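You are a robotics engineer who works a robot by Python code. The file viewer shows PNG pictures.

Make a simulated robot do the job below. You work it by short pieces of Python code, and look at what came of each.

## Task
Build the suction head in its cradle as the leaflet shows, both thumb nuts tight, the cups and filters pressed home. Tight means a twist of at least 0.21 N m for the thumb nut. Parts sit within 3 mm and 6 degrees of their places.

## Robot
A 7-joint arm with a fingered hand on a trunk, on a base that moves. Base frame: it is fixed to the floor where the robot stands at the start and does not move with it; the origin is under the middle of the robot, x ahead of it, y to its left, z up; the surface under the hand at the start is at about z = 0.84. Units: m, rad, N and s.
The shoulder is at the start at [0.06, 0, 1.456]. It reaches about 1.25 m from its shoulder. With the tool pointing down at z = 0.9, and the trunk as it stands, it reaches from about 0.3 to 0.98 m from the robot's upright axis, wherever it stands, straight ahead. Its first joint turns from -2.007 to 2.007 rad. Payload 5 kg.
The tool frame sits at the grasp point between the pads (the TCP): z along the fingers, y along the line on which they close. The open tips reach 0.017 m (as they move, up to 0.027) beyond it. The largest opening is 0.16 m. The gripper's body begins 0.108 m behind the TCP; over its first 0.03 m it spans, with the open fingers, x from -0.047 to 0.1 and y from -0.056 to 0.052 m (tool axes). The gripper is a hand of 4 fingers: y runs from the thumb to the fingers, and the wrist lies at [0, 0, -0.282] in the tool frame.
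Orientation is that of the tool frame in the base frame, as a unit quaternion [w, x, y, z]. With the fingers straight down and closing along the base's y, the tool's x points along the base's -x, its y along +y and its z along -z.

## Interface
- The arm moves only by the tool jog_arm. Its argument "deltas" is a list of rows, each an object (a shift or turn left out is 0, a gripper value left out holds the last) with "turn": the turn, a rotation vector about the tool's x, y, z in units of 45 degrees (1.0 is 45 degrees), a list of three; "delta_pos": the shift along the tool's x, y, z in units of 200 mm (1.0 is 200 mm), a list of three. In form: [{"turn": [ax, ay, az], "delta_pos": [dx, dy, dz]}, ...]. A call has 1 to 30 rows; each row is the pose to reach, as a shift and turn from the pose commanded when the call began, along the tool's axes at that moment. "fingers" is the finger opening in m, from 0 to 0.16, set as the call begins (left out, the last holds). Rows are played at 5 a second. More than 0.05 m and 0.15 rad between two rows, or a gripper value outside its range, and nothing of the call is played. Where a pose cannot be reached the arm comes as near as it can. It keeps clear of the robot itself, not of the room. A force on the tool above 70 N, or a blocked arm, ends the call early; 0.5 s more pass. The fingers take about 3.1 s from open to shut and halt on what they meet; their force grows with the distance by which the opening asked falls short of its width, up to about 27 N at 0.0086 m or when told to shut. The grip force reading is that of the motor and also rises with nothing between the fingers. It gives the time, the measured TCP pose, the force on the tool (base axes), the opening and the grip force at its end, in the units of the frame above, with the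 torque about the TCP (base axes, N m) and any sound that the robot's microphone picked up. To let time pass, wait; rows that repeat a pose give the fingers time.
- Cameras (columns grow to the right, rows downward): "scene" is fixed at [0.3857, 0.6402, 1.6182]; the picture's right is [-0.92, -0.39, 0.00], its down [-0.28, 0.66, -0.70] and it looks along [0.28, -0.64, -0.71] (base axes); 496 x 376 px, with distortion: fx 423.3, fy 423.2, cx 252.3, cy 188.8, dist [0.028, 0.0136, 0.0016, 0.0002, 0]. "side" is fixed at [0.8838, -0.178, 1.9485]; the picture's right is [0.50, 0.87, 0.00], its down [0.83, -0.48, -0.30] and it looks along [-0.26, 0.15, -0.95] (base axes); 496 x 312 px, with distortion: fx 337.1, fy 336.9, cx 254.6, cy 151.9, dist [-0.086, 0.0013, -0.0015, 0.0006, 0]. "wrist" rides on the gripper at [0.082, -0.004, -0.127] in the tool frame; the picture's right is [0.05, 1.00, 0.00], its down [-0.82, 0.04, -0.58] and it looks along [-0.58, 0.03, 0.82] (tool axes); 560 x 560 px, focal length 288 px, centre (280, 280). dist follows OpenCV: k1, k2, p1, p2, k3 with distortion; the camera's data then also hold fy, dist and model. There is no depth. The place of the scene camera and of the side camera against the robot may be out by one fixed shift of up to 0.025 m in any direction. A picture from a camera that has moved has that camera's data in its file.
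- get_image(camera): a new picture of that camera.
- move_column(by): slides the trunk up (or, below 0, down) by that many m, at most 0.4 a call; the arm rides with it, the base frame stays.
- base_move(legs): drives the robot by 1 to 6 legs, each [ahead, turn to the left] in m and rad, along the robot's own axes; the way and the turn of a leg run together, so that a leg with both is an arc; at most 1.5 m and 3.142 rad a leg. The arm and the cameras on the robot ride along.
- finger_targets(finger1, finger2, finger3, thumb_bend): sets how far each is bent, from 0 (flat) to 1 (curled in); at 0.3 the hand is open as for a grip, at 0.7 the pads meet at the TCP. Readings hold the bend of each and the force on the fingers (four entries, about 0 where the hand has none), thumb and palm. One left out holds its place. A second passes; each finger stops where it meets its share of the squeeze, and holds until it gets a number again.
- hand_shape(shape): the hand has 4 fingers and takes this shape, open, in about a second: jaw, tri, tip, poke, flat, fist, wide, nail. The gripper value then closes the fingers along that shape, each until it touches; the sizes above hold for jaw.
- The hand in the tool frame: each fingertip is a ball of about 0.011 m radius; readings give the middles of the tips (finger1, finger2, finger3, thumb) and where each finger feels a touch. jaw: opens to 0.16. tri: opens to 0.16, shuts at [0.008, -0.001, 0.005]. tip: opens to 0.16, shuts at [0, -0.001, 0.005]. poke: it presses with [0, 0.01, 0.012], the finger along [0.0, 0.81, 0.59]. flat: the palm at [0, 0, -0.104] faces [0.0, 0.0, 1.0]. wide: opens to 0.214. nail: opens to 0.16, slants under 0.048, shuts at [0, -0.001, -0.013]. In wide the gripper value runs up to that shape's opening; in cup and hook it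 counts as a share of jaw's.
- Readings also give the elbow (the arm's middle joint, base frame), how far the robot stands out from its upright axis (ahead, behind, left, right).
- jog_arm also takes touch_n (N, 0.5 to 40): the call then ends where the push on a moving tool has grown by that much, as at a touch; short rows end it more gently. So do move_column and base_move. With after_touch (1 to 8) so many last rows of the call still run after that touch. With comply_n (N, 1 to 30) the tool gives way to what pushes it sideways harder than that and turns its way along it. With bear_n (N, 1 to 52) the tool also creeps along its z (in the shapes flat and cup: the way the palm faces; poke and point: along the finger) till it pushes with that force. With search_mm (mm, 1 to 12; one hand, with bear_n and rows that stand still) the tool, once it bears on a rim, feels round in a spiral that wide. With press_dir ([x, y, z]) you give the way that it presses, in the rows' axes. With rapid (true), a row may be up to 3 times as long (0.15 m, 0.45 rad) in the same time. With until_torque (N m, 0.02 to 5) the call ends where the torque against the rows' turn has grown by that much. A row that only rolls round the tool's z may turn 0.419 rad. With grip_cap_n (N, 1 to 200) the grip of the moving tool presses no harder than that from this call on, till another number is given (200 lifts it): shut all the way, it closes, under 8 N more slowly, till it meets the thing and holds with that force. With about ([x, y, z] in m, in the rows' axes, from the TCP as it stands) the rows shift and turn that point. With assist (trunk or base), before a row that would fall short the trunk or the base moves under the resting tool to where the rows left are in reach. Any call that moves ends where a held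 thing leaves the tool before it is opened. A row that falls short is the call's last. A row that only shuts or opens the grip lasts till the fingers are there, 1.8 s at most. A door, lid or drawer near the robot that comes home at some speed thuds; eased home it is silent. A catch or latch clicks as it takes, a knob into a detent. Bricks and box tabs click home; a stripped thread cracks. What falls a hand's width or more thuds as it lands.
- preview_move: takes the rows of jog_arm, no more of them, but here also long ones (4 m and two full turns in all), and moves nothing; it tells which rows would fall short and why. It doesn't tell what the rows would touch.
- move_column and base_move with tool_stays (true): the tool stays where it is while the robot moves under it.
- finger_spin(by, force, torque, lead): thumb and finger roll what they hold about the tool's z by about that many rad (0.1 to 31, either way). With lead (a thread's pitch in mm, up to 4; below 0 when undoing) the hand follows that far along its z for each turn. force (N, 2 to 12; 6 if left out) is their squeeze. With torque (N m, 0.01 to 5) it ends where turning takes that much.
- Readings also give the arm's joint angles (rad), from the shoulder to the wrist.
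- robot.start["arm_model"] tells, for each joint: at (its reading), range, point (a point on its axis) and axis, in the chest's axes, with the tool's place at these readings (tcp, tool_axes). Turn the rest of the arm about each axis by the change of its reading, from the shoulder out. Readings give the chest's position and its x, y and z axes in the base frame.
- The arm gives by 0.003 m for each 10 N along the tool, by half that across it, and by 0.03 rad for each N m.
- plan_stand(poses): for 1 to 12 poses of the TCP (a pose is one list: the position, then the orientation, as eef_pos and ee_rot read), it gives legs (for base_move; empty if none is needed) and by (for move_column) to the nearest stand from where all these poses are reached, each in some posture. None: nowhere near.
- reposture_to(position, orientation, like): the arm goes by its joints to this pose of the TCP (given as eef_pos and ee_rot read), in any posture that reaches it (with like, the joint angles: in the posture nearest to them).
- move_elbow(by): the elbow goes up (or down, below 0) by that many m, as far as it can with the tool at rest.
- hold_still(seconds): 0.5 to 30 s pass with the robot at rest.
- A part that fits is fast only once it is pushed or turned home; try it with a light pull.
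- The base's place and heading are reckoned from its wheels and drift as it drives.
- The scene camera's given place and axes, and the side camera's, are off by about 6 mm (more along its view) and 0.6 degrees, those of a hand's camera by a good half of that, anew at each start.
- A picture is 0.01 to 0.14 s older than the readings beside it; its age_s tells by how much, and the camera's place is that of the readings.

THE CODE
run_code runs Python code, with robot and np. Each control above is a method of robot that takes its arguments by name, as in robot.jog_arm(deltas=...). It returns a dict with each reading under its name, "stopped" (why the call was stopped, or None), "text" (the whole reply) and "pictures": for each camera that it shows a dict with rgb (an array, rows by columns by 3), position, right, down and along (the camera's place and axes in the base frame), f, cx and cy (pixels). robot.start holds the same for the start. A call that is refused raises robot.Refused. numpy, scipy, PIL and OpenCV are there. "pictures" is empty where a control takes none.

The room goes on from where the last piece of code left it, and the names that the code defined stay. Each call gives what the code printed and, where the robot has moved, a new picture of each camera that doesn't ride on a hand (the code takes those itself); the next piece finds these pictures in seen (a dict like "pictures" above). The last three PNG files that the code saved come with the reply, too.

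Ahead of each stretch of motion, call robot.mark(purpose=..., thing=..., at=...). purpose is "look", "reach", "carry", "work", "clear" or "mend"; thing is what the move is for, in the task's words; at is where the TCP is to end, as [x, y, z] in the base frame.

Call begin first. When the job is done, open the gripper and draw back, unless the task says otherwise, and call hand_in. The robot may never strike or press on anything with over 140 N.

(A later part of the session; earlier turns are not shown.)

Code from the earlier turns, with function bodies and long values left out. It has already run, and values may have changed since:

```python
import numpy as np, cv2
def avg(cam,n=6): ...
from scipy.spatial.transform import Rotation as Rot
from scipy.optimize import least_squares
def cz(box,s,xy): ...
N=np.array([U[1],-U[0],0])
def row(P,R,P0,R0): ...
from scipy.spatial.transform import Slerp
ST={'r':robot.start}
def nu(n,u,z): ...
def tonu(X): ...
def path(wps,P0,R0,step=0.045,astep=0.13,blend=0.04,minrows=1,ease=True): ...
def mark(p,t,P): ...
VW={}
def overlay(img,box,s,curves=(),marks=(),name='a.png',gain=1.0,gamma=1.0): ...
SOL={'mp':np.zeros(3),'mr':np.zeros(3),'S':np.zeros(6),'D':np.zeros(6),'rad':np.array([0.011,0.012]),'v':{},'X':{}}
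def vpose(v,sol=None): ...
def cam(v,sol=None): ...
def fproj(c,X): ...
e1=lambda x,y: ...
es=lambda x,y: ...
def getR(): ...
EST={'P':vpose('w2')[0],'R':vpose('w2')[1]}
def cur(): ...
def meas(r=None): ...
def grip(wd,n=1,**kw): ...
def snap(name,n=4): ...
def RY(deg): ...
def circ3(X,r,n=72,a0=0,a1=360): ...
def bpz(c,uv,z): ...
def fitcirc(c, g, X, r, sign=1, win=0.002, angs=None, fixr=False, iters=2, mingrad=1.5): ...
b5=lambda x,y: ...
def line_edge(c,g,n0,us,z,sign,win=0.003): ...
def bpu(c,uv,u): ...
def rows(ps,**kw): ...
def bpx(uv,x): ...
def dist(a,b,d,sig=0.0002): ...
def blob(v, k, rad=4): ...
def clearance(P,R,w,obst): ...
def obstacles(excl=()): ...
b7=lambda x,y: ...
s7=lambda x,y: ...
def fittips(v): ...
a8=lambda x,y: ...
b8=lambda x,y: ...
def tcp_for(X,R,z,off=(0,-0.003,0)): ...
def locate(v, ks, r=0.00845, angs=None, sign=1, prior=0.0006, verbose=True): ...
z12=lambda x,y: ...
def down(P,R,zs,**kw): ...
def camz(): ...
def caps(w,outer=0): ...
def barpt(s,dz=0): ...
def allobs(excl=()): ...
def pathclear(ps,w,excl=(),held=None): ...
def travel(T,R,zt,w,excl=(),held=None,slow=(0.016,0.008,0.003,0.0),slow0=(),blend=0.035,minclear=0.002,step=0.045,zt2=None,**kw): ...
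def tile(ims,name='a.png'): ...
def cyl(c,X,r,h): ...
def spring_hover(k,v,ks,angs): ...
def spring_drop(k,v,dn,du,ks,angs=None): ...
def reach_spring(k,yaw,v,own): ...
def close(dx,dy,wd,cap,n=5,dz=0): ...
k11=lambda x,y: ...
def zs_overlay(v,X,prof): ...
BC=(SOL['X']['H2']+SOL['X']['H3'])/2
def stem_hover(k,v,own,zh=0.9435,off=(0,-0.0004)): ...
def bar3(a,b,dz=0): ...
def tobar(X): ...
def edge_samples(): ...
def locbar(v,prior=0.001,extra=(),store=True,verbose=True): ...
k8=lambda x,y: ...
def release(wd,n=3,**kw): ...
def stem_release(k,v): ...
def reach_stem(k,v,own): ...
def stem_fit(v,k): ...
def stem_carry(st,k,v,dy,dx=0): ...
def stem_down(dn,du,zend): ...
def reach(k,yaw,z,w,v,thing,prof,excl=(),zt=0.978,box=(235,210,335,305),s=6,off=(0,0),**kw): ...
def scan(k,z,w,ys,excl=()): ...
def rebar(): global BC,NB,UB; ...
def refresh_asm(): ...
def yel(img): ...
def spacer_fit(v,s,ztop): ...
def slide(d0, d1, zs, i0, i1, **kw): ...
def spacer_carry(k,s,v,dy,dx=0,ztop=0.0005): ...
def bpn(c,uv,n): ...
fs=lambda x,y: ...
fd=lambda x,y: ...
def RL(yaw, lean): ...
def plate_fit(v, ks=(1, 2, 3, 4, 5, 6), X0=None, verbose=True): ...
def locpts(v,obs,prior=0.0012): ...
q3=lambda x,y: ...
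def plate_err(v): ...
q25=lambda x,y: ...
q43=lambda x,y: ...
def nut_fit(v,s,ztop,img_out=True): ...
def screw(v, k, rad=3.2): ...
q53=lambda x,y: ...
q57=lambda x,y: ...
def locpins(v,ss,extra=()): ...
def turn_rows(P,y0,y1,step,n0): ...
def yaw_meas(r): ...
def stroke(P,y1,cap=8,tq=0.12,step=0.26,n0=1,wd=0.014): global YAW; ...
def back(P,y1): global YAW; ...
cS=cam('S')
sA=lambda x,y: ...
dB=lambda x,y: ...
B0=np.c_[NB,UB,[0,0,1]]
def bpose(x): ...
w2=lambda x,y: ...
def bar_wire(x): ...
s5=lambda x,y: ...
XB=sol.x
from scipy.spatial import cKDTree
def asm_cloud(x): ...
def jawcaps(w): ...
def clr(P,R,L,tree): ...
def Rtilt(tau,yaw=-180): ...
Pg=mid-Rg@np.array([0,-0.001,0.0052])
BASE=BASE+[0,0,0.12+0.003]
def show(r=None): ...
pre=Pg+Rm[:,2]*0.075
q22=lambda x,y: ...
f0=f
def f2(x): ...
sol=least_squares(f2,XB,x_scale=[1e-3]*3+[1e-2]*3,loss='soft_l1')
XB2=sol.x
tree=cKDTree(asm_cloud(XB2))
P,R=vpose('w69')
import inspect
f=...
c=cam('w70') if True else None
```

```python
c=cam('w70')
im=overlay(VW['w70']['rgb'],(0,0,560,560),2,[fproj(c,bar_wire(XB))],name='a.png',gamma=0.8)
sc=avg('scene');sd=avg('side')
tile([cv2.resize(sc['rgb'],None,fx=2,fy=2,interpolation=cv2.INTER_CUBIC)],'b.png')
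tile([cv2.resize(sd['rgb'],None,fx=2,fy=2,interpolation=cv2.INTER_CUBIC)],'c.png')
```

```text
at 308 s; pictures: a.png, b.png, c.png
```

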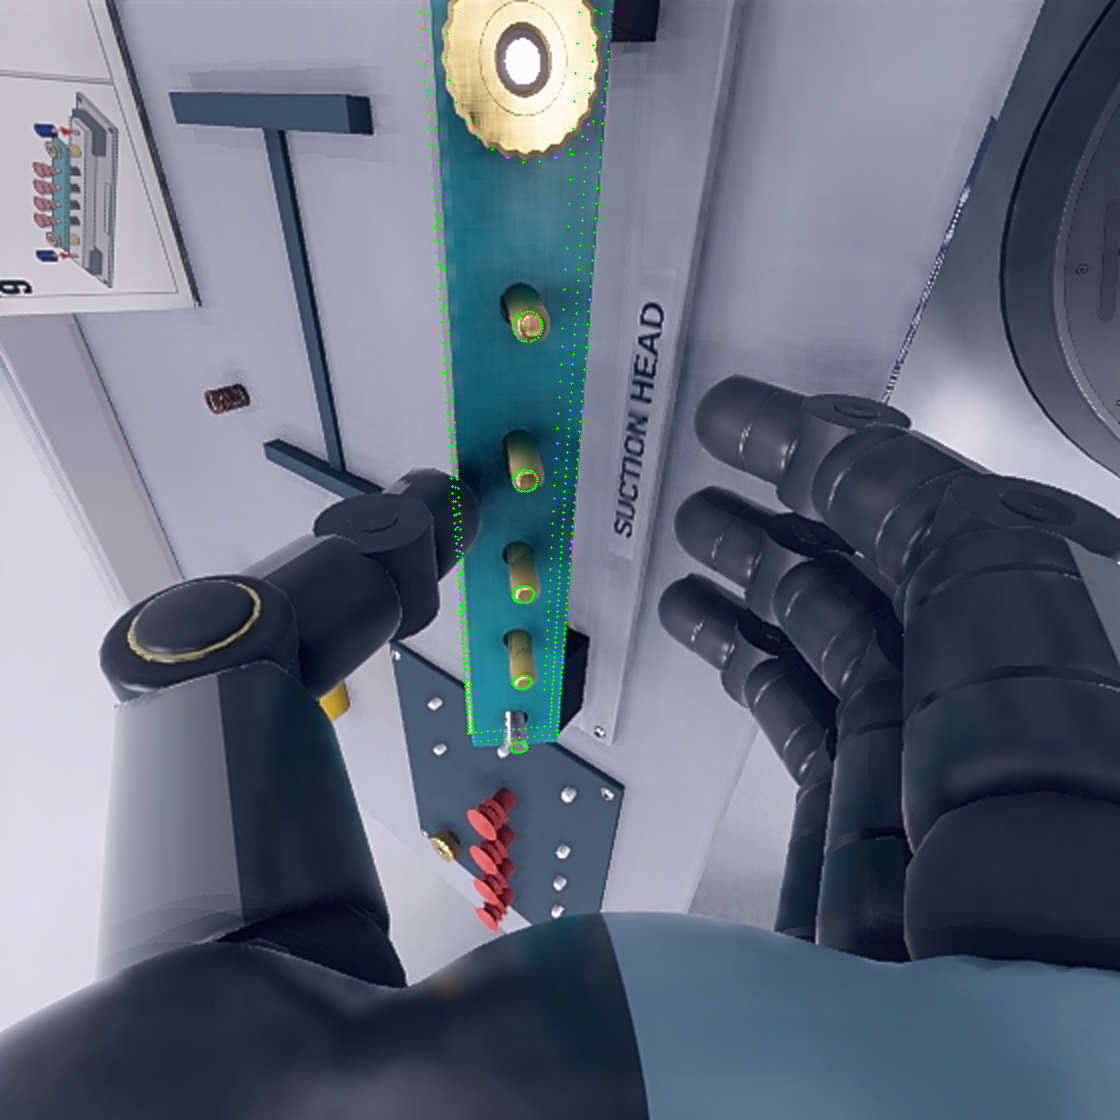

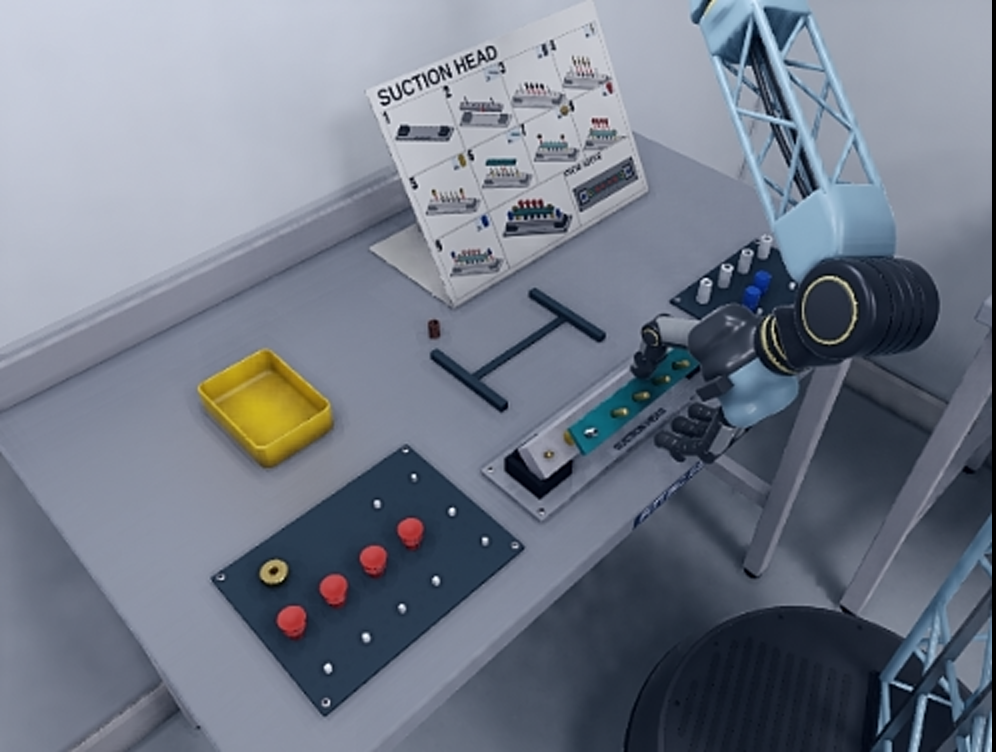

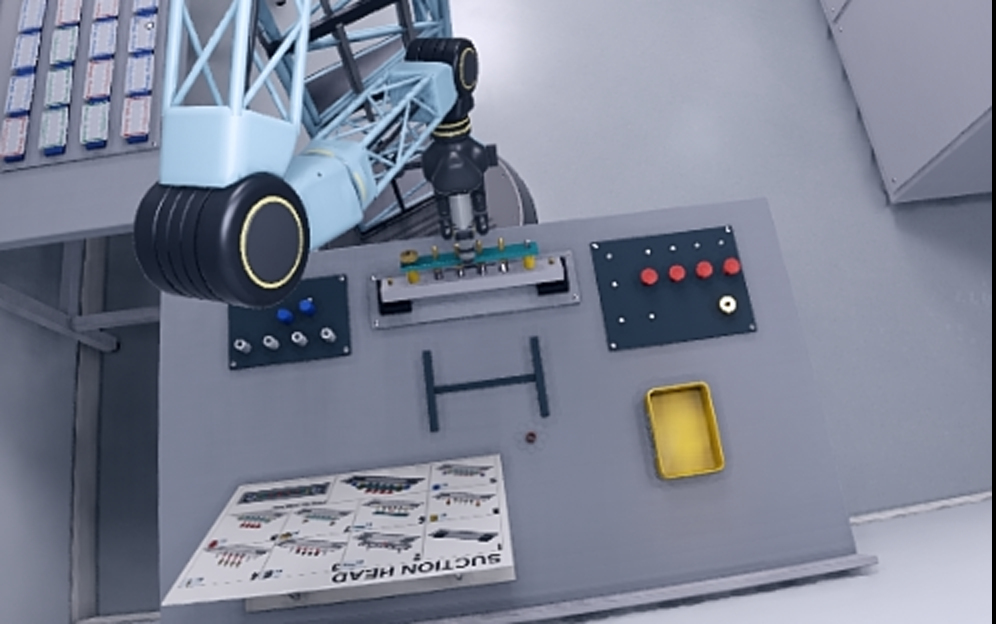

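```python
from scipy.spatial import cKDTree
t1=cKDTree(asm_cloud(XB));t2=cKDTree(asm_cloud(XB2))
o,Rm=bpose(XB)
P0,R0=cur()
print('tips',np.array(ST['r']['fingertips']).round(4).tolist(), ST['r']['gripper_width'])
hx=Rm[:,2]
print('h axis',tonu(hx),'a axis',tonu(Rm[:,0]),'tool z',tonu(R0[:,2]),'tool y',tonu(R0[:,1]))
L=jawcaps(0.053)
print('rel',Rm.T@(P0-Pg))
for dz in (0,0.005,0.01,0.014,0.018):
    Q=P0+[0,0,dz];print(dz,np.round(Rm.T@(Q-Pg)*1e3,1),clr(Q,R0,L,t1),clr(Q,R0,L,t2))
for s in (0.06,0.05,0.04,0.03,0.02,0.01,0.005,0):
    Q=Pg+s*hx;print(s,tonu(Q),clr(Q,R0,L,t1),clr(Q,R0,L,t2))
for w in (0.053,0.048,0.044,0.040,0.036):
    L_=jawcaps(w);print(w,[clr(Pg,R0,[l],t1)[0] for l in L_], clr(Pg,R0,L_,t1))
```

```text
tips [[0.0296, 0.0376, 0.0058], [0.0002, 0.037, 0.0067], [-0.0296, 0.0372, 0.0057], [-0.001, -0.0398, 0.0049]] 0.0529
h axis [-0.6918  0.0086  0.7221] a axis [ 0.7221 -0.0036  0.6918] tool z [ 0.5878 -0.0037 -0.809 ] tool y [-0.809   0.0051 -0.5878]
rel [-0.0137  0.0003  0.0601]
0 [-13.7   0.3  60.1] (np.float64(3.0), 12, np.float64(0.8835)) (np.float64(2.8), 12, np.float64(0.8835))
0.005 [-10.2   0.3  63.7] (np.float64(7.9), 12, np.float64(0.8885)) (np.float64(7.7), 12, np.float64(0.8885))
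0.01 [-6.8  0.2 67.4] (np.float64(12.9), 12, np.float64(0.8935)) (np.float64(12.6), 12, np.float64(0.8935))
0.014 [-4.   0.2 70.2] (np.float64(16.8), 12, np.float64(0.8975)) (np.float64(16.6), 12, np.float64(0.8975))
0.018 [-1.2  0.2 73.1] (np.float64(20.8), 12, np.float64(0.9015)) (np.float64(20.6), 12, np.float64(0.9015))
0.06 [0.4638 0.1574 0.9297] (np.float64(12.8), 12, np.float64(0.8928)) (np.float64(12.5), 12, np.float64(0.8928))
0.05 [0.4708 0.1573 0.9225] (np.float64(9.4), 12, np.float64(0.8856)) (np.float64(9.0), 12, np.float64(0.8856))
0.04 [0.4777 0.1572 0.9153] (np.float64(9.1), 0, np.float64(0.8784)) (np.float64(8.5), 12, np.float64(0.8784))
0.03 [0.4846 0.1571 0.908 ] (np.float64(9.3), 0, np.float64(0.8712)) (np.float64(9.6), 0, np.float64(0.8712))
0.02 [0.4915 0.1571 0.9008] (np.float64(7.5), 12, np.float64(0.8639)) (np.float64(5.7), 12, np.float64(0.8639))
0.01 [0.4984 0.157  0.8936] (np.float64(6.2), 12, np.float64(0.8567)) (np.float64(4.2), 12, np.float64(0.8567))
0.005 [0.5019 0.1569 0.89  ] (np.float64(6.1), 0, np.float64(0.8531)) (np.float64(4.0), 12, np.float64(0.8531))
0 [0.5054 0.1569 0.8864] (np.float64(6.1), 0, np.float64(0.8495)) (np.float64(3.8), 12, np.float64(0.8495))
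0.053 [np.float64(6.1), np.float64(19.4), np.float64(26.9), np.float64(15.6), np.float64(6.1), np.float64(19.5), np.float64(28.3), np.float64(15.7), np.float64(6.2), np.float64(19.5), np.float64(28.5), np.float64(15.7), np.float64(6.1), np.float64(15.5), np.float64(17.2)] (np.float64(6.1), 0, np.float64(0.8495))
0.048 [np.float64(3.6), np.float64(17.8), np.float64(26.5), np.float64(13.2), np.float64(3.7), np.float64(17.8), np.float64(27.9), np.float64(13.2), np.float64(3.7), np.float64(17.9), np.float64(28.1), np.float64(13.2), np.float64(3.7), np.float64(13.2), np.float64(14.7)] (np.float64(3.6), 0, np.float64(0.851))
0.044 [np.float64(1.7), np.float64(16.5), np.float64(26.1), np.float64(11.2), np.float64(1.7), np.float64(16.6), np.float64(27.6), np.float64(11.2), np.float64(1.7), np.float64(16.6), np.float64(27.8), np.float64(11.3), np.float64(1.7), np.float64(11.4), np.float64(12.7)] (np.float64(1.7), 0, np.float64(0.8522))
0.04 [np.float64(-0.3), np.float64(15.3), np.float64(25.8), np.float64(9.2), np.float64(-0.3), np.float64(15.3), np.float64(27.2), np.float64(9.3), np.float64(-0.3), np.float64(15.4), np.float64(27.4), np.float64(9.3), np.float64(-0.3), np.float64(9.6), np.float64(10.8)] (np.float64(-0.3), 0, np.float64(0.8533))
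0.036 [np.float64(-2.3), np.float64(14.0), np.float64(25.4), np.float64(7.3), np.float64(-2.3), np.float64(14.1), np.float64(26.9), np.float64(7.3), np.float64(-2.2), np.float64(14.1), np.float64(27.1), np.float64(7.3), np.float64(-2.2), np.float64(7.9), np.float64(8.8)] (np.float64(-2.3), 0, np.float64(0.8545))
at 308 s; pictures: none, as the robot has not moved
```

```python
mark('mend','bar (tipped in its cradle)',Pg)
P0,R0=cur()
ps=path([(Pg+0.052*hx,R0),(Pg,R0)],P0,R0,step=0.008,blend=0.008)
print([clr(P,R,L,t1)[0] for P,R in ps])
r=rows(ps,touch_n=3)
print(r['stopped'])
p=snap('w71');c=cam('w71')
im=overlay(VW['w71']['rgb'],(0,0,560,560),2,[fproj(c,bar_wire(XB))],name='a.png',gamma=0.8)
```

```text
[np.float64(3.6), np.float64(6.7), np.float64(8.9), np.float64(9.1), np.float64(9.1), np.float64(9.2), np.float64(6.4), np.float64(6.1), np.float64(6.1), np.float64(6.1)]
t 311.5 est [0.5054 0.1569 0.8864] eef-est [ 0.   1.7 -0.3] F [-0.6 -0.5  0.4] T [-0.02  0.04 -0.02] w 0.0529 gf 0.1 ff [0.1, 0.0, 0.0, 0.0, 0.0, 0.1]
   > stops so far: 1
None
w71 cam-est [-0.2  1.5  0.5] Rerr deg [0.09 0.23 0.33]
at 311 s; pictures: scene, side, a.png
```

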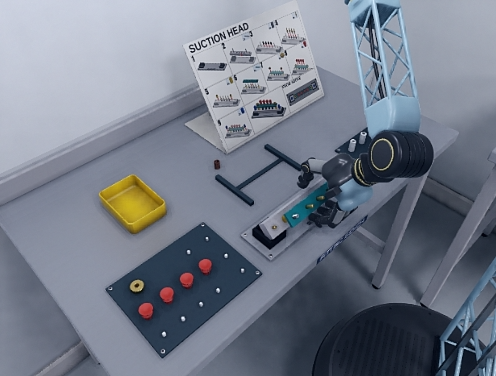

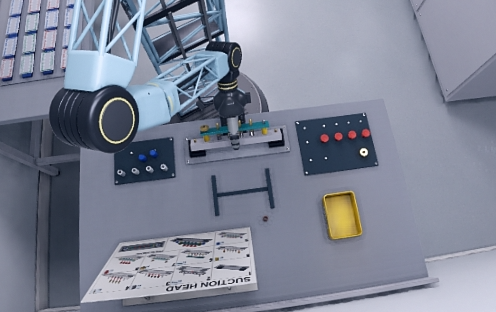

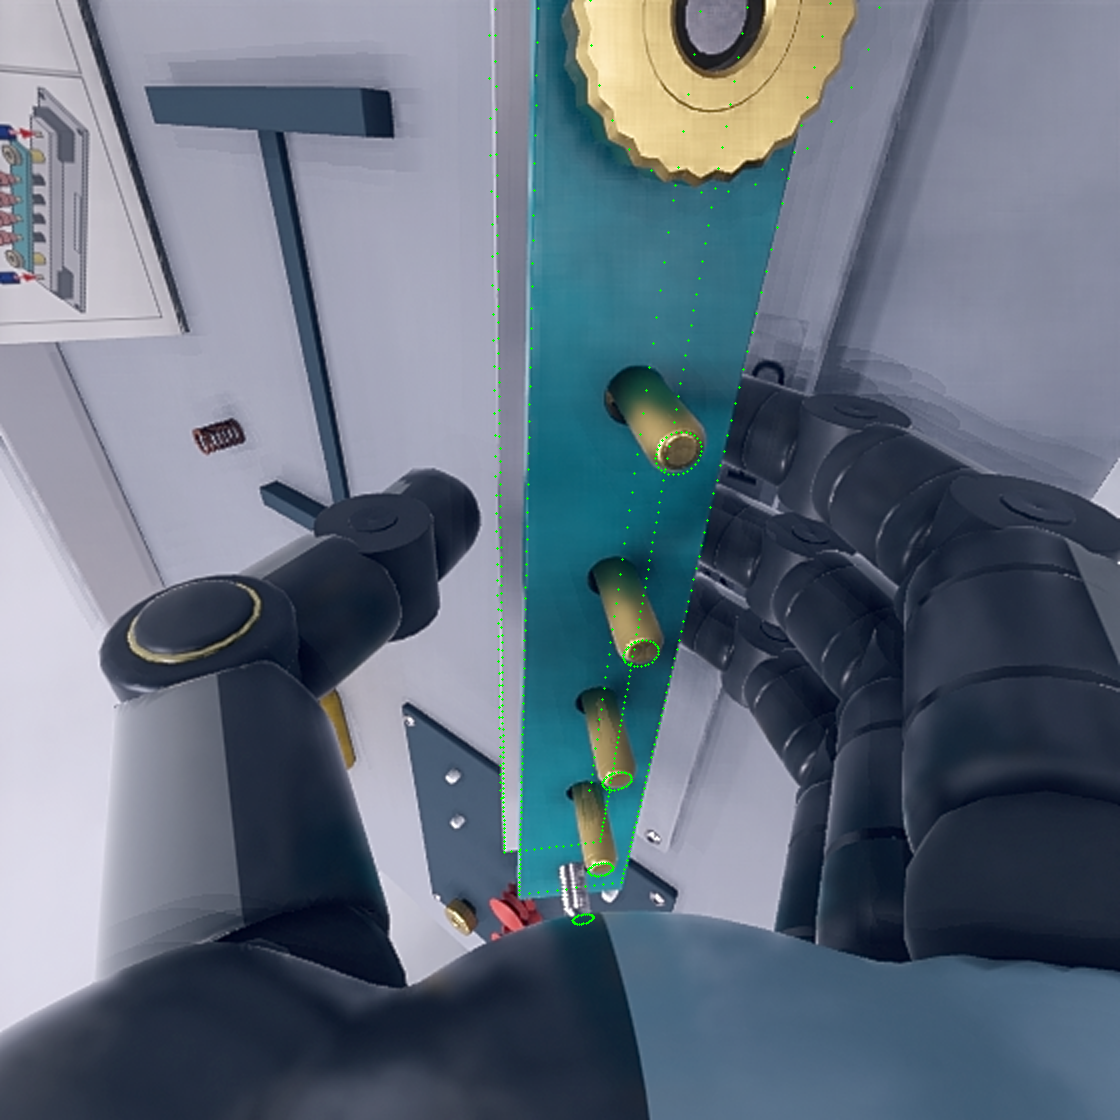

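```python
r=grip(0.024,n=4)
print(np.array(r['fingertips']).round(4).tolist())
p=snap('w72');c=cam('w72')
im=overlay(VW['w72']['rgb'],(0,0,560,560),2,[fproj(c,bar_wire(XB))],name='a.png',gamma=0.8)
print(r['text'])
```

```text
t 313.0 est [0.5054 0.1569 0.8864] eef-est [ 1.3  1.2 -1.3] F [2.5 0.3 0.2] T [-0.02  0.    0.01] w 0.037 gf 27.3 ff [7.1, 7.9, 7.5, 0.1, 24.6, 0.0]
   > mean force: [1.31, -0.48, 0.26]
   > touch: [[0.03, 0.0196, 0.0052], [-0.0002, 0.02, 0.0048], [-0.0296, 0.0198, 0.0051], [0.0002, -0.02, 0.0033]]
   > stops so far: 1
[[0.03, 0.0278, 0.0061], [0.0006, 0.0275, 0.0061], [-0.03, 0.0277, 0.0062], [0.0005, -0.0295, 0.0031]]
w72 cam-est [ 1.2  0.4 -1.3] Rerr deg [-0.01  0.19  0.11]
t: 313.0
eef_pos: [0.5285, -0.0487, 0.8851]
ee_rot: [0.17, -0.527, 0.792, -0.256]
contact_force: [2.4, -0.7, 0.2]
mean force: [1.31, -0.48, 0.26]
torque: [-0.02, 0.01, 0.01]
gripper_width: 0.037
gripper_force: 27.3
shape: jaw
bend: [0.62, 0.62, 0.62, 0.61]
finger forces: [7.1, 7.9, 7.5, 0.1, 24.6, 0.0]
fingertips: [[0.03, 0.0278, 0.0061], [0.0006, 0.0275, 0.0061], [-0.03, 0.0277, 0.0062], [0.0005, -0.0295, 0.0031]]
touch: [[0.03, 0.0196, 0.0052], [-0.0002, 0.02, 0.0048], [-0.0296, 0.0198, 0.0051], [0.0002, -0.02, 0.0033]]
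joint angles: [0.731, 1.812, 0.339, 2.265, 0.037, -1.513, 2.615]
elbow: [0.5437, -0.305, 1.4022]
joints allow a turn about the tool's z of: [0.0, -3.491]
trunk travel left (down, up): [-0.918, 0.072]
robot x, y, heading: [0.1203, -0.0018, 0.001]
stands out: [0.519, 0.31, 0.35, 0.4]
chest position: [0.1209, 0.0003, 1.5603]
chest axes: [[1.0, -0.0002, -0.0002], [0.0002, 1.0, 0.0001], [0.0002, -0.0001, 1.0]]
stops so far: 1
at 313 s; pictures: scene, side, a.png
```

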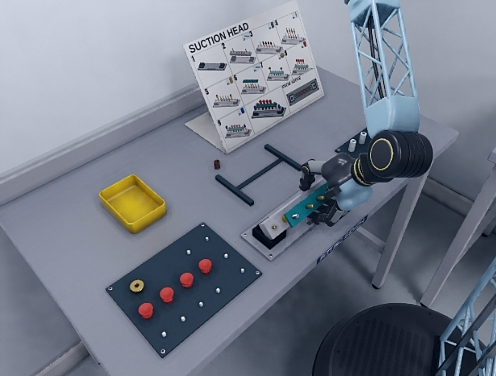

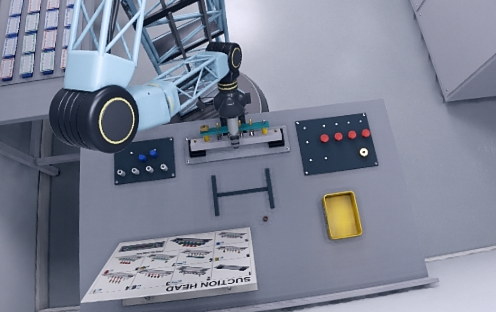

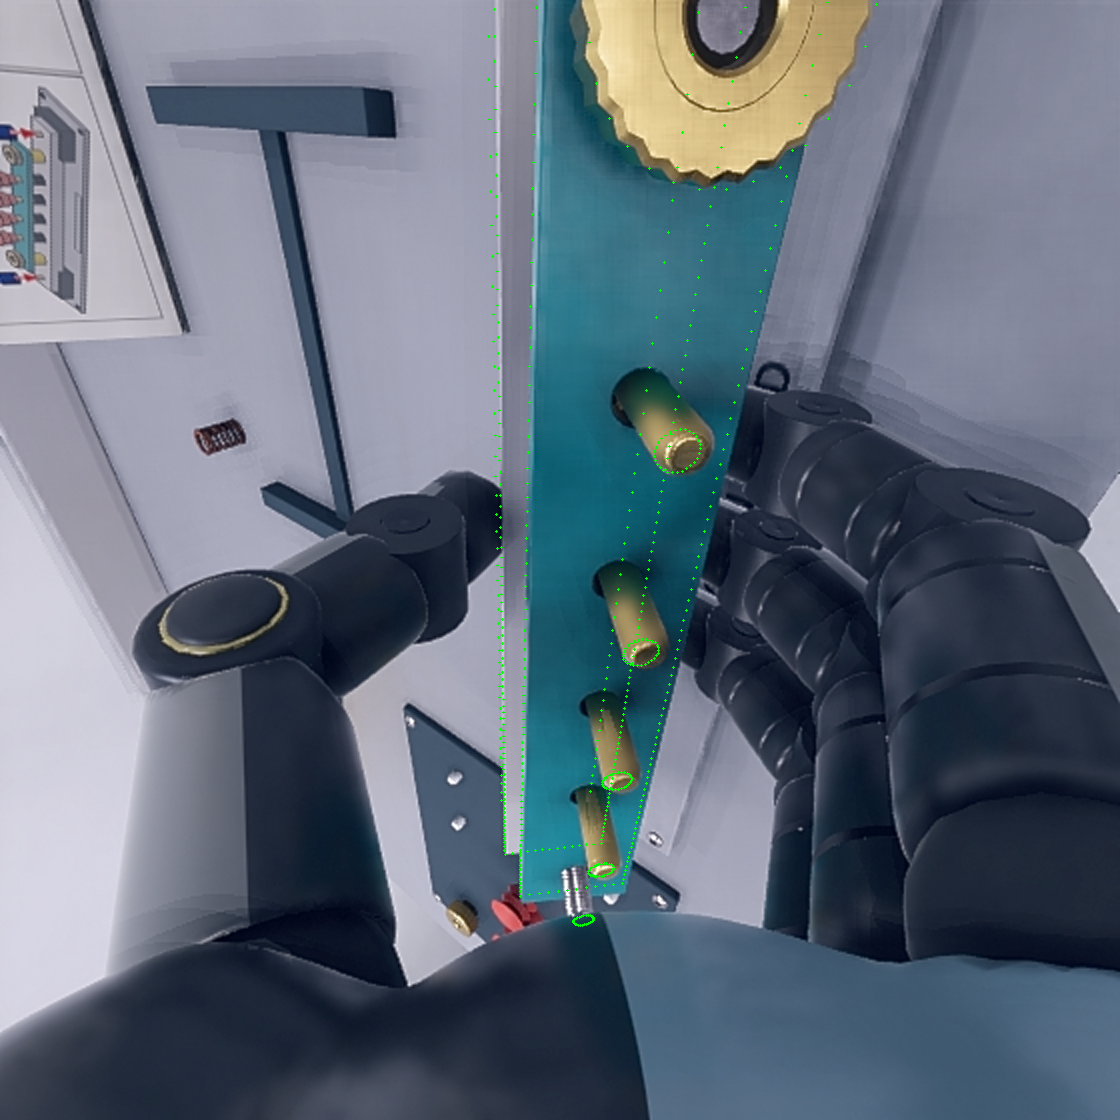

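```python
P0,R0=cur()
XBg=XB.copy();XBg[3]-=np.radians(0.4)
o,Rm=bpose(XBg)
rel=Rm.T@(Pg-o);print('tcp in bar frame',rel*1e3)
Rt=B0@Rm.T@R0
BCt=BC+N*0.0003
Pt=BCt+B0@rel
print('final',tonu(Pt),tonu(Rt[:,2]))
hov=Pt+[0,0,0.018]
ps=[(P0+[0,0,d],R0) for d in (0.002,0.006,0.011,0.016)]
ps+=path([(hov,Rt)],P0+[0,0,0.016],R0,astep=0.09)
# check the bar's lowest corner
for P,R in ps:
    Rb=R@R0.T@Rm;ob=P-Rb@rel
    cn=ob+Rb@np.array([-.02,0,-.024]);print(tonu(P),tonu(cn))
pv=robot.preview_move(deltas=[row(P,R,P0,R0) for P,R in ps]+[row(Pt,Rt,P0,R0)]);print(pv['text'])
```

```text
tcp in bar frame [-0.3119 -3.0223 -3.5105]
final [0.5145 0.156  0.8779] [-0.1421  0.0052 -0.9898]
[0.5054 0.1569 0.8884] [0.5055 0.1598 0.86  ]
[0.5054 0.1569 0.8924] [0.5055 0.1598 0.864 ]
[0.5054 0.1569 0.8974] [0.5055 0.1598 0.869 ]
[0.5054 0.1569 0.9024] [0.5055 0.1598 0.874 ]
[0.5059 0.1568 0.902 ] [0.5047 0.1598 0.8736]
[0.507  0.1567 0.9012] [0.5033 0.1597 0.873 ]
[0.5081 0.1566 0.9005] [0.5018 0.1596 0.8727]
[0.5091 0.1565 0.8997] [0.5004 0.1595 0.8727]
[0.5102 0.1564 0.899 ] [0.4991 0.1594 0.8728]
[0.5112 0.1563 0.8982] [0.4979 0.1594 0.8731]
[0.5123 0.1562 0.8975] [0.4968 0.1593 0.8737]
[0.5134 0.1561 0.8967] [0.4958 0.1592 0.8744]
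[0.5141 0.156  0.8961] [0.4951 0.1591 0.8751]
[0.5145 0.156  0.8959] [0.4948 0.1591 0.8754]
every row is in reach
fingertips at the last pose, as now bent (base frame): [[0.497, -0.068, 0.876], [0.509, -0.04, 0.876], [0.521, -0.013, 0.876], [0.562, -0.063, 0.871]]
at 313 s; pictures: scene, side
```

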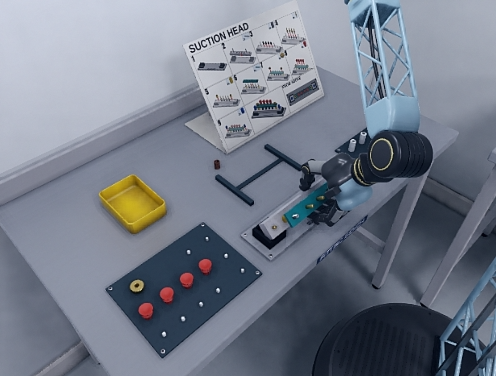

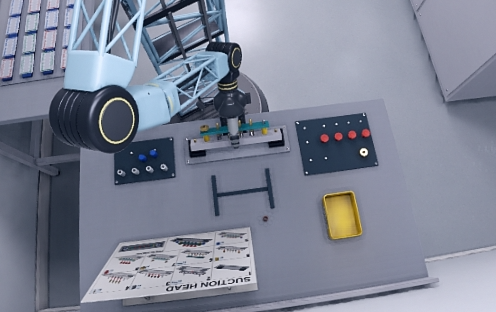

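```python
mark('mend','bar (set upright in its cradle)',Pt)
hov=Pt+[0,0,0.020]
ps=[(P0+[0,0,d],R0) for d in (0.002,0.007,0.013,0.018,0.021)]
ps+=path([(hov,Rt)],P0+[0,0,0.021],R0,astep=0.09)
r=rows(ps)
print(r['stopped'],r['text'].split('touch:')[1].split('\n')[0] if 'touch:' in r['text'] else '')
p=snap('w73');c=cam('w73')
im=overlay(VW['w73']['rgb'],(0,0,560,560),2,[fproj(c,bar_wire(np.array([0.0003,0,0.017,0,0,0])))],name='a.png',gamma=0.8)
```

```text
t 316.5 est [0.5145 0.156  0.8979] eef-est [-0.7  2.6 -0.2] F [  1.1  -0.1 -10.3] T [ 0.04 -0.01  0.03] w 0.0353 gf 27.1 ff [7.7, 8.0, 7.6, 0.0, 23.7, 0.0]
   > touch: [[0.0301, 0.0203, 0.0064], [-0.0005, 0.0202, 0.0052], [-0.0309, 0.0196, 0.0051], [-0.0003, -0.0203, 0.0052]]
   > stops so far: 1
None  [[0.0301, 0.0203, 0.0064], [-0.0005, 0.0202, 0.0052], [-0.0309, 0.0196, 0.0051], [-0.0003, -0.0203, 0.0052]]
w73 cam-est [-1.   2.3  0.7] Rerr deg [ 0.18 -0.16 -0.24]
at 317 s; pictures: scene, side, a.png
```

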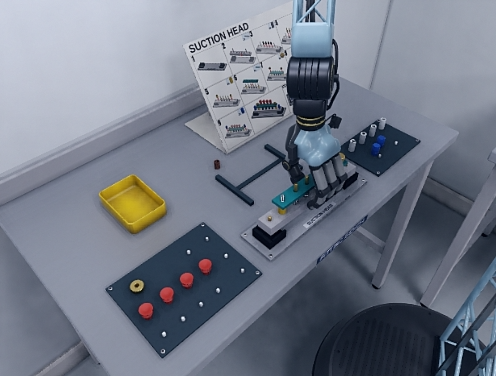

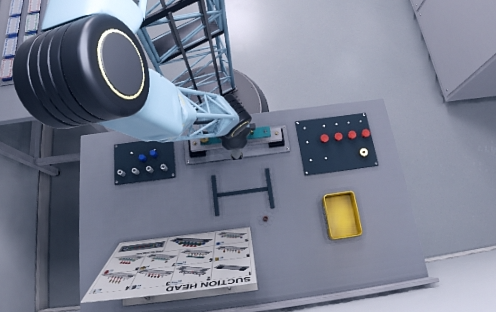

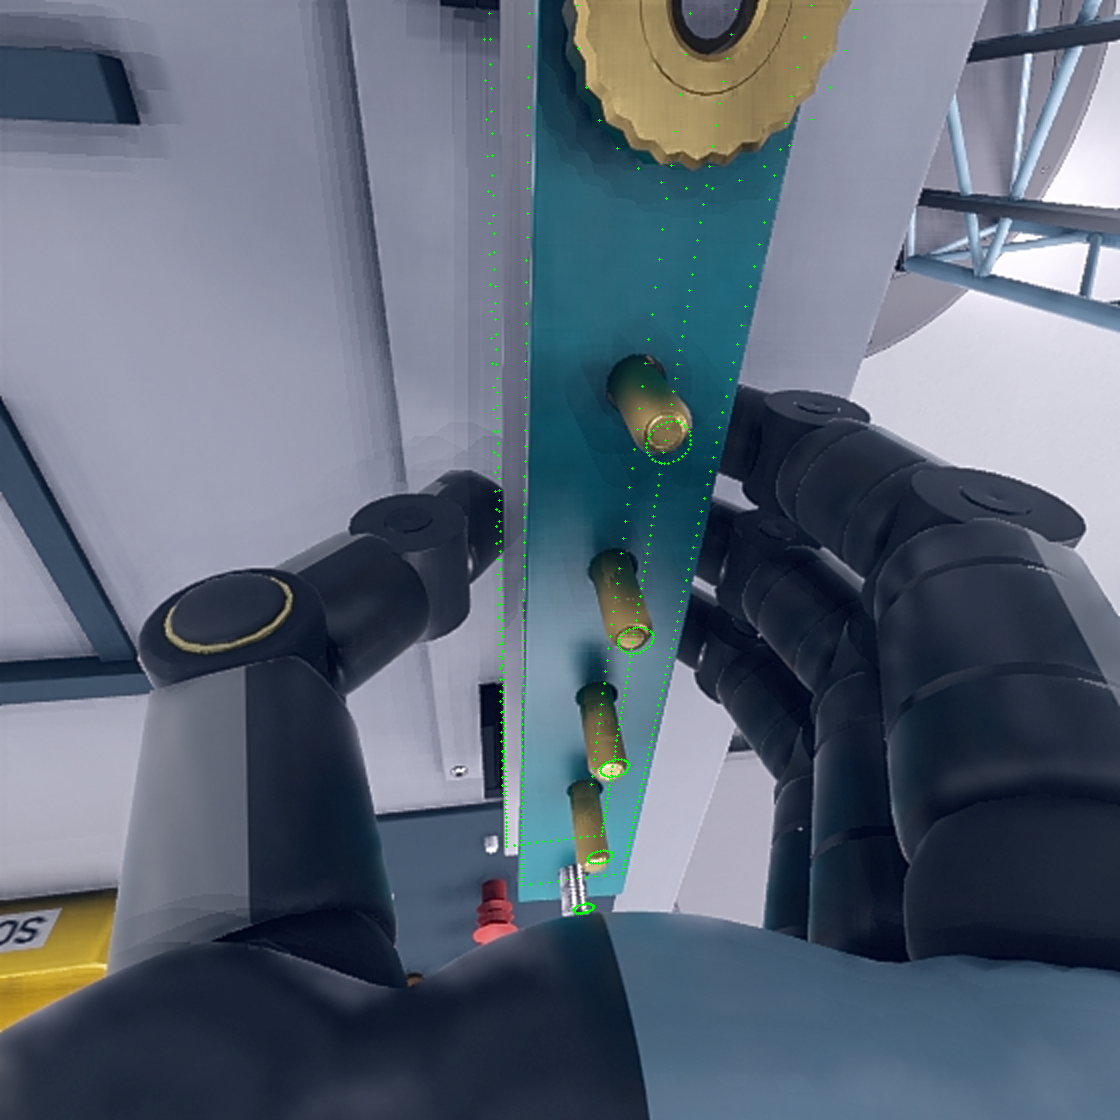

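```python
img=VW['w73']['rgb']
c=cam('w73')
print({k:np.round(fproj(c,X)[0],1).tolist() for k,X in SOL['X'].items() if k.startswith(('cr_','tA','tB'))})
a=overlay(img,(215,330,345,480),7,[fproj(c,bar_wire(np.array([0.0003,0,0.0185,0,0,0])))],marks=[fproj(c,X)[0] for k,X in SOL['X'].items() if k.startswith(('cr_','tA'))],name='a.png',gamma=0.7)
b=overlay(img,(210,0,440,110),5,[fproj(c,bar_wire(np.array([0.0003,0,0.0185,0,0,0])))],name='b.png',gamma=0.7)
```

```text
{'cr_a': [230.4, 386.0], 'cr_b': [308.3, 378.6], 'cr_c': [409.5, -226.4], 'cr_d': [164.3, -281.6], 'tA1': [146.1, 420.8], 'tA2': [312.4, 402.7], 'tA3': [296.1, 485.1], 'tA4': [181.3, 502.0], 'tB1': [-117.5, -907.0], 'tB2': [509.8, -630.1], 'tB4': [577.6, 2025.4]}
at 317 s; pictures: a.png, b.png
```

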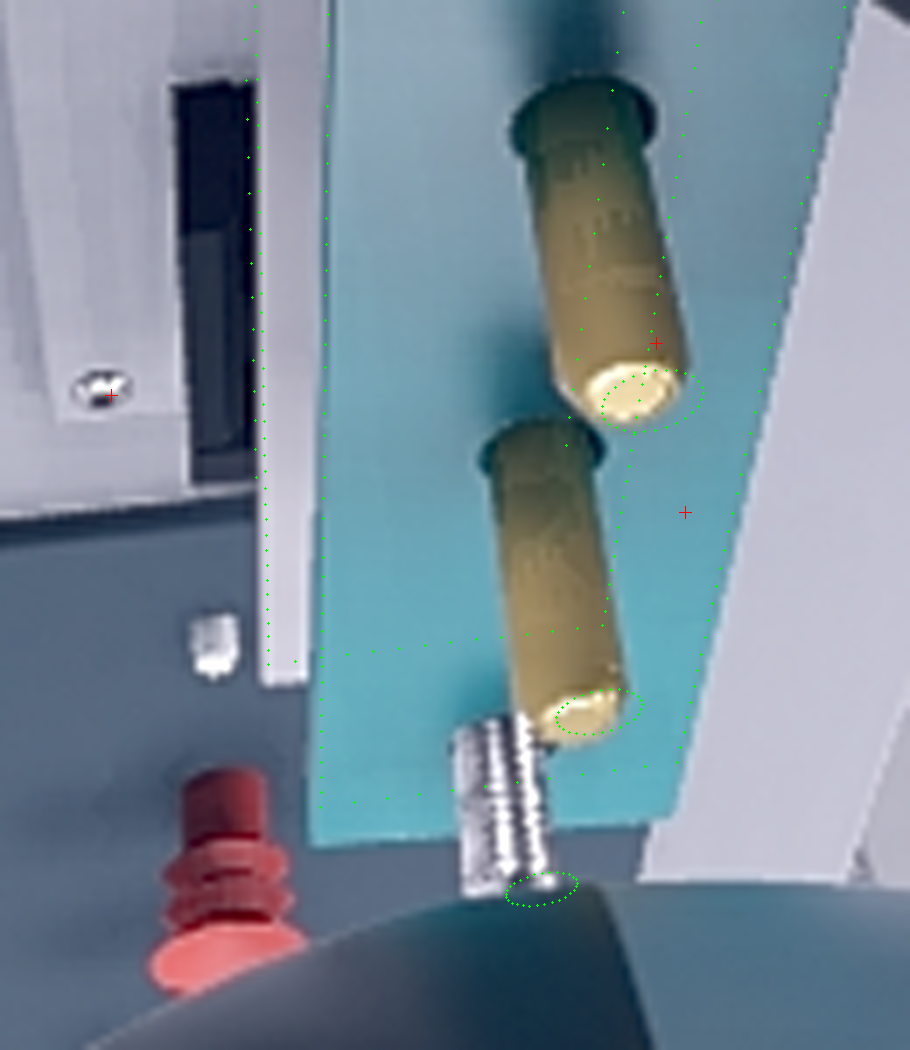

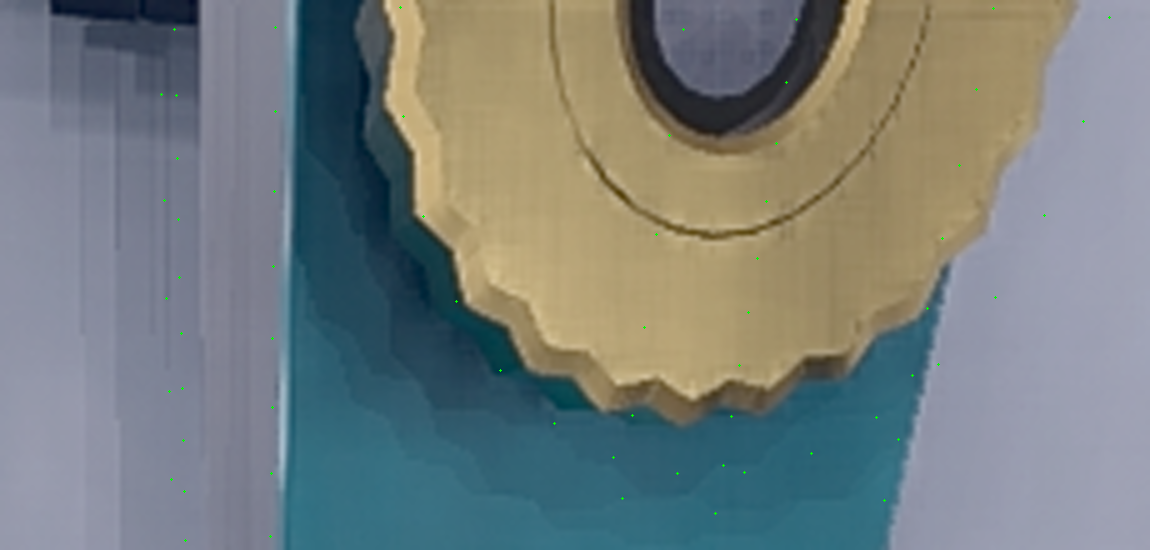

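```python
A=lambda x,y:cz((215,330,345,480),7,(x,y)) if False else np.array([(x+.5)/7-.5+215,(y+.5)/7-.5+330])
Bq=lambda x,y:np.array([(x+.5)/5-.5+210,(y+.5)/5-.5])
pts=[((.02,.15,0),A(261,686),.5),((.017,.1115,.0345),A(310,846),.7),((-.017,.1115,.0345),A(677,816),.7),
     ((0,.018,.0345),A(583,121),1.),((0,.054,.0345),A(542,452),1.),
     ((0,.018,.056),A(630,393),2.),((0,.054,.056),A(585,717),2.),((0,-.018,.056),np.array([632,637])/2-.25,2.),((0,-.054,.056),np.array([665,431])/2-.25,2.),
     ((0,-.096+.003,.0497),Bq(721,96),1.5)]
lines=[((.02,0,0),Bq(200,20)),((.02,0,0),Bq(202,480)),((.02,0,0),A(258,200)),((.02,0,0),A(258,500)),
       ((.017,0,.0345),Bq(297,20)),((.017,0,.0345),Bq(287,500)),((.017,0,.0345),A(331,100)),((.017,0,.0345),A(318,500)),
       ((-.017,0,.0345),Bq(942,290)),((-.017,0,.0345),Bq(892,530)),((-.017,0,.0345),A(831,100)),((-.017,0,.0345),A(741,510))]
SOL['v']['w73']=np.zeros(6);c0=cam('w73')
def f(x):
    cc=dict(c0);cc['position']=c0['position']+x[6:9];o,Rm=bpose(x[:6]);res=[]
    for X,uv,s in pts: res+=list((fproj(cc,o+Rm@np.array(X))[0]-uv)/s)
    for X,uv in lines:
        q=fproj(cc,np.array([o+Rm@(np.array(X)+[0,d,0]) for d in(-.05,.05)]));t=q[1]-q[0];t/=np.linalg.norm(t)
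        res.append((t[0]*(uv-q[0])[1]-t[1]*(uv-q[0])[0])/0.6)
    res+=list((fproj(cc,SOL['X']['cr_a'])[0]-A(101,387))/0.5)
    res+=list(x[6:9]/0.001)
    return np.array(res)
s=least_squares(f,np.r_[0,0,.018,0,0,0,0,0,0],x_scale=[1e-3]*3+[1e-2]*3+[1e-3]*3,loss='soft_l1')
print(np.round(s.x[:3]*1e3,2),np.round(np.degrees(s.x[3:6]),2),np.round(tonu(s.x[6:])*1e3,2));print(np.round(s.fun,1))
print(np.round(np.sqrt(np.diag(np.linalg.inv(s.jac.T@s.jac)))*1e3,2))
o,Rm=bpose(s.x[:6])
for b in(-.15,.15): print(tonu(o+Rm@np.array([0,b,-.024])),tonu(bar3(0,b,-.024)))
XH=s.x.copy()
```

```text
[-1.4   0.35 19.97] [ 1.15  1.46 -0.67] [-1.08  0.75  0.75]
[-0.   3.2 -0.2 -0.6 -0.5 -2.1  0.  -0.5 -0.1 -0.7  1.3  0.6  0.5  1.   1.5  0.7  2.1  0.3  3.7  0.2  0.5  0.6  0.2  0.5 -0.5 -0.7 -1.3 -0.3  0.1
 -1.2  0.6  0.1  0.5  0.4 -0.7  1.1  0.7]
[0.55 1.37 0.99 4.97 3.04 1.07 0.73 1.26 0.96]
[0.51   0.01   0.8735] [0.5136 0.009  0.8574]
[0.5154 0.3099 0.8812] [0.5155 0.309  0.8574]
at 317 s; pictures: none, as the robot has not moved
```

```python
cc=dict(c0);cc['position']=c0['position']+XH[6:9]
for nm,cm in (('raw',c0),('fit',cc)):
    print(nm,[np.round(tobar(bpz(cm,q,z)[0])*1e3,1).tolist() for q,z in ((Bq(50,13),.846),(A(173,88),.846),(A(181,232),.869),(A(190,483),.869),(A(101,387),SOL['X']['cr_a'][2]))], tobar(SOL['X']['cr_a'])*1e3)
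    for zt in (0.8814+0.018,0.8814+0.02):
        print('  edge',zt,[np.round(tobar(bpz(cm,q,zt)[0])*1e3,1).tolist() for q in (Bq(200,20),Bq(202,480),A(258,200),A(258,500),A(261,686))])
print({k:np.round(tobar(X)*1e3,1).tolist() for k,X in SOL['X'].items() if k.startswith('cr_')})
a=overlay(img,(195,0,300,200),5,[],name='a.png',gamma=0.8)
print(list(VW))
```

```text
raw [[28.7, -109.0, -35.4], [28.4, 110.0, -35.4], [28.1, 109.3, -12.4], [28.8, 160.9, -12.4], [40.8, 167.6, -32.8]] [ 39.5279 169.7472 -32.7691]
  edge 0.8994 [[18.7, -102.1, 18.0], [19.0, -77.9, 18.0], [20.4, 67.0, 18.0], [21.0, 116.6, 18.0], [21.2, 155.9, 18.0]]
  edge 0.9014 [[18.8, -101.8, 20.0], [19.1, -78.1, 20.0], [20.5, 64.6, 20.0], [21.1, 113.3, 20.0], [21.3, 152.0, 20.0]]
fit [[27.7, -108.3, -35.4], [27.4, 111.6, -35.4], [27.0, 111.0, -12.4], [27.7, 162.8, -12.4], [39.7, 169.4, -32.8]] [ 39.5279 169.7472 -32.7691]
  edge 0.8994 [[17.6, -101.5, 18.0], [17.8, -77.2, 18.0], [19.3, 68.7, 18.0], [19.9, 118.6, 18.0], [20.1, 158.1, 18.0]]
  edge 0.9014 [[17.7, -101.2, 20.0], [17.9, -77.3, 20.0], [19.4, 66.2, 20.0], [20.0, 115.3, 20.0], [20.2, 154.2, 20.0]]
{'cr_a': [39.5, 169.7, -32.8], 'cr_b': [-39.9, 170.0, -32.9], 'cr_c': [-39.8, -170.0, -32.8], 'cr_d': [40.4, -170.3, -32.8]}
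['w0', 'w1', 'w2', 'w3', 'w4', 'w5', 'w6', 'w7', 'w8', 'w9', 'w10', 'w11', 'w12', 'w13', 'w14', 'w15', 'w16', 'w17', 'w18', 'w19', 'w20', 'w21', 'w22', 'w23', 'w24', 'w25', 'w26', 'w27', 'w28', 'w29', 'w30', 'w31', 'w32', 'w33', 'w34', 'w35', 'w36', 'w37', 'w38', 'w39', 'w40', 'w41', 'w42', 'w43', 'w44', 'w45', 'w46', 'w47', 'w48', 'w49', 'w50', 'w51', 'w52', 'w53', 'w54', 'w55', 'w56', 'w57', 'w58', 'w59', 'w60', 'w61', 'w62', 'w63', 'w64', 'w65', 'w66', 'w67', 'w68', 'w69', 'w70', 'w71', 'w72', 'w73']
at 317 s; pictures: a.png
```

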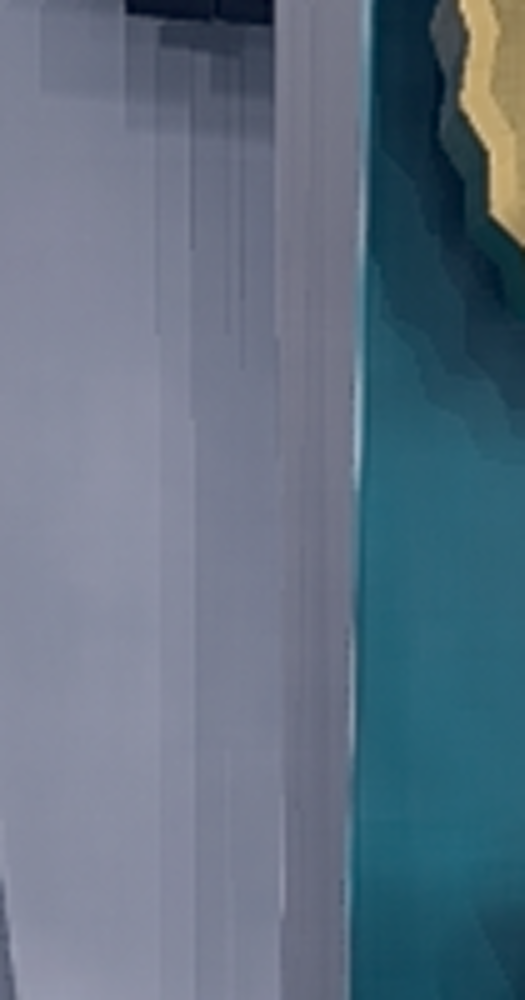

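```python
P0,R0=cur()
xh=XH[:6].copy();xh[3]=np.radians(1.0);xh[4]=np.radians(1.15);xh[5]=np.radians(-0.62)
o,Rm=bpose(xh)
Rn=B0@Rm.T@R0
Pn=BC+B0@Rm.T@(P0-o)     # tcp with the bar seated (still sagging under load)
print(tonu(Pn),tonu(P0))
mark('mend','bar (set back into its cradle)',Pn)
zs=[0.0185,0.016]+list(np.arange(0.014,-0.0041,-0.002))
ps=[((P0+Pn+[0,0,0.02])/2,Slerp([0,1],Rot.from_matrix([R0,Rn]))(0.5).as_matrix())]+[(Pn+[0,0,z],Rn) for z in zs]
r=rows(ps,touch_n=7)
print(r['stopped'], (r['eef_pos'][2]-Pn[2])*1e3)
EST['P']=np.r_[Pn[:2],r['eef_pos'][2]]
p=snap('w74');c=cam('w74')
im=overlay(VW['w74']['rgb'],(0,0,560,560),2,[fproj(c,bar_wire(np.zeros(6)))],name='a.png',gamma=0.8)
```

```text
[0.516  0.1555 0.878 ] [0.5145 0.156  0.8979]
t 319.7 est [0.5154 0.1577 0.8811] eef-est [0. 0. 0.] F [-0.5 -0.4 -6.4] T [ 0.04 -0.11 -0.03] w 0.0332 gf 27.0 ff [7.9, 7.8, 7.2, 0.1, 22.8, 0.0]
   > touch: [[0.0301, 0.0203, 0.005], [-0.0002, 0.0199, 0.0051], [-0.0303, 0.0198, 0.0049], [-0.0002, -0.0204, 0.003]]
   > stops so far: 1
   > stopped in row 13: the force on the tool changed by as much as was asked; the commanded pose now lies on the row's line, as far along as the tool got
stopped in row 13: the force on the tool changed by as much as was asked; the commanded pose now lies on the row's line, as far along as the tool got 3.0964275405045427
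w74 cam-est [1.2 2.5 0.1] Rerr deg [ 0.36 -0.03 -0.11]
at 320 s; pictures: scene, side, a.png
```

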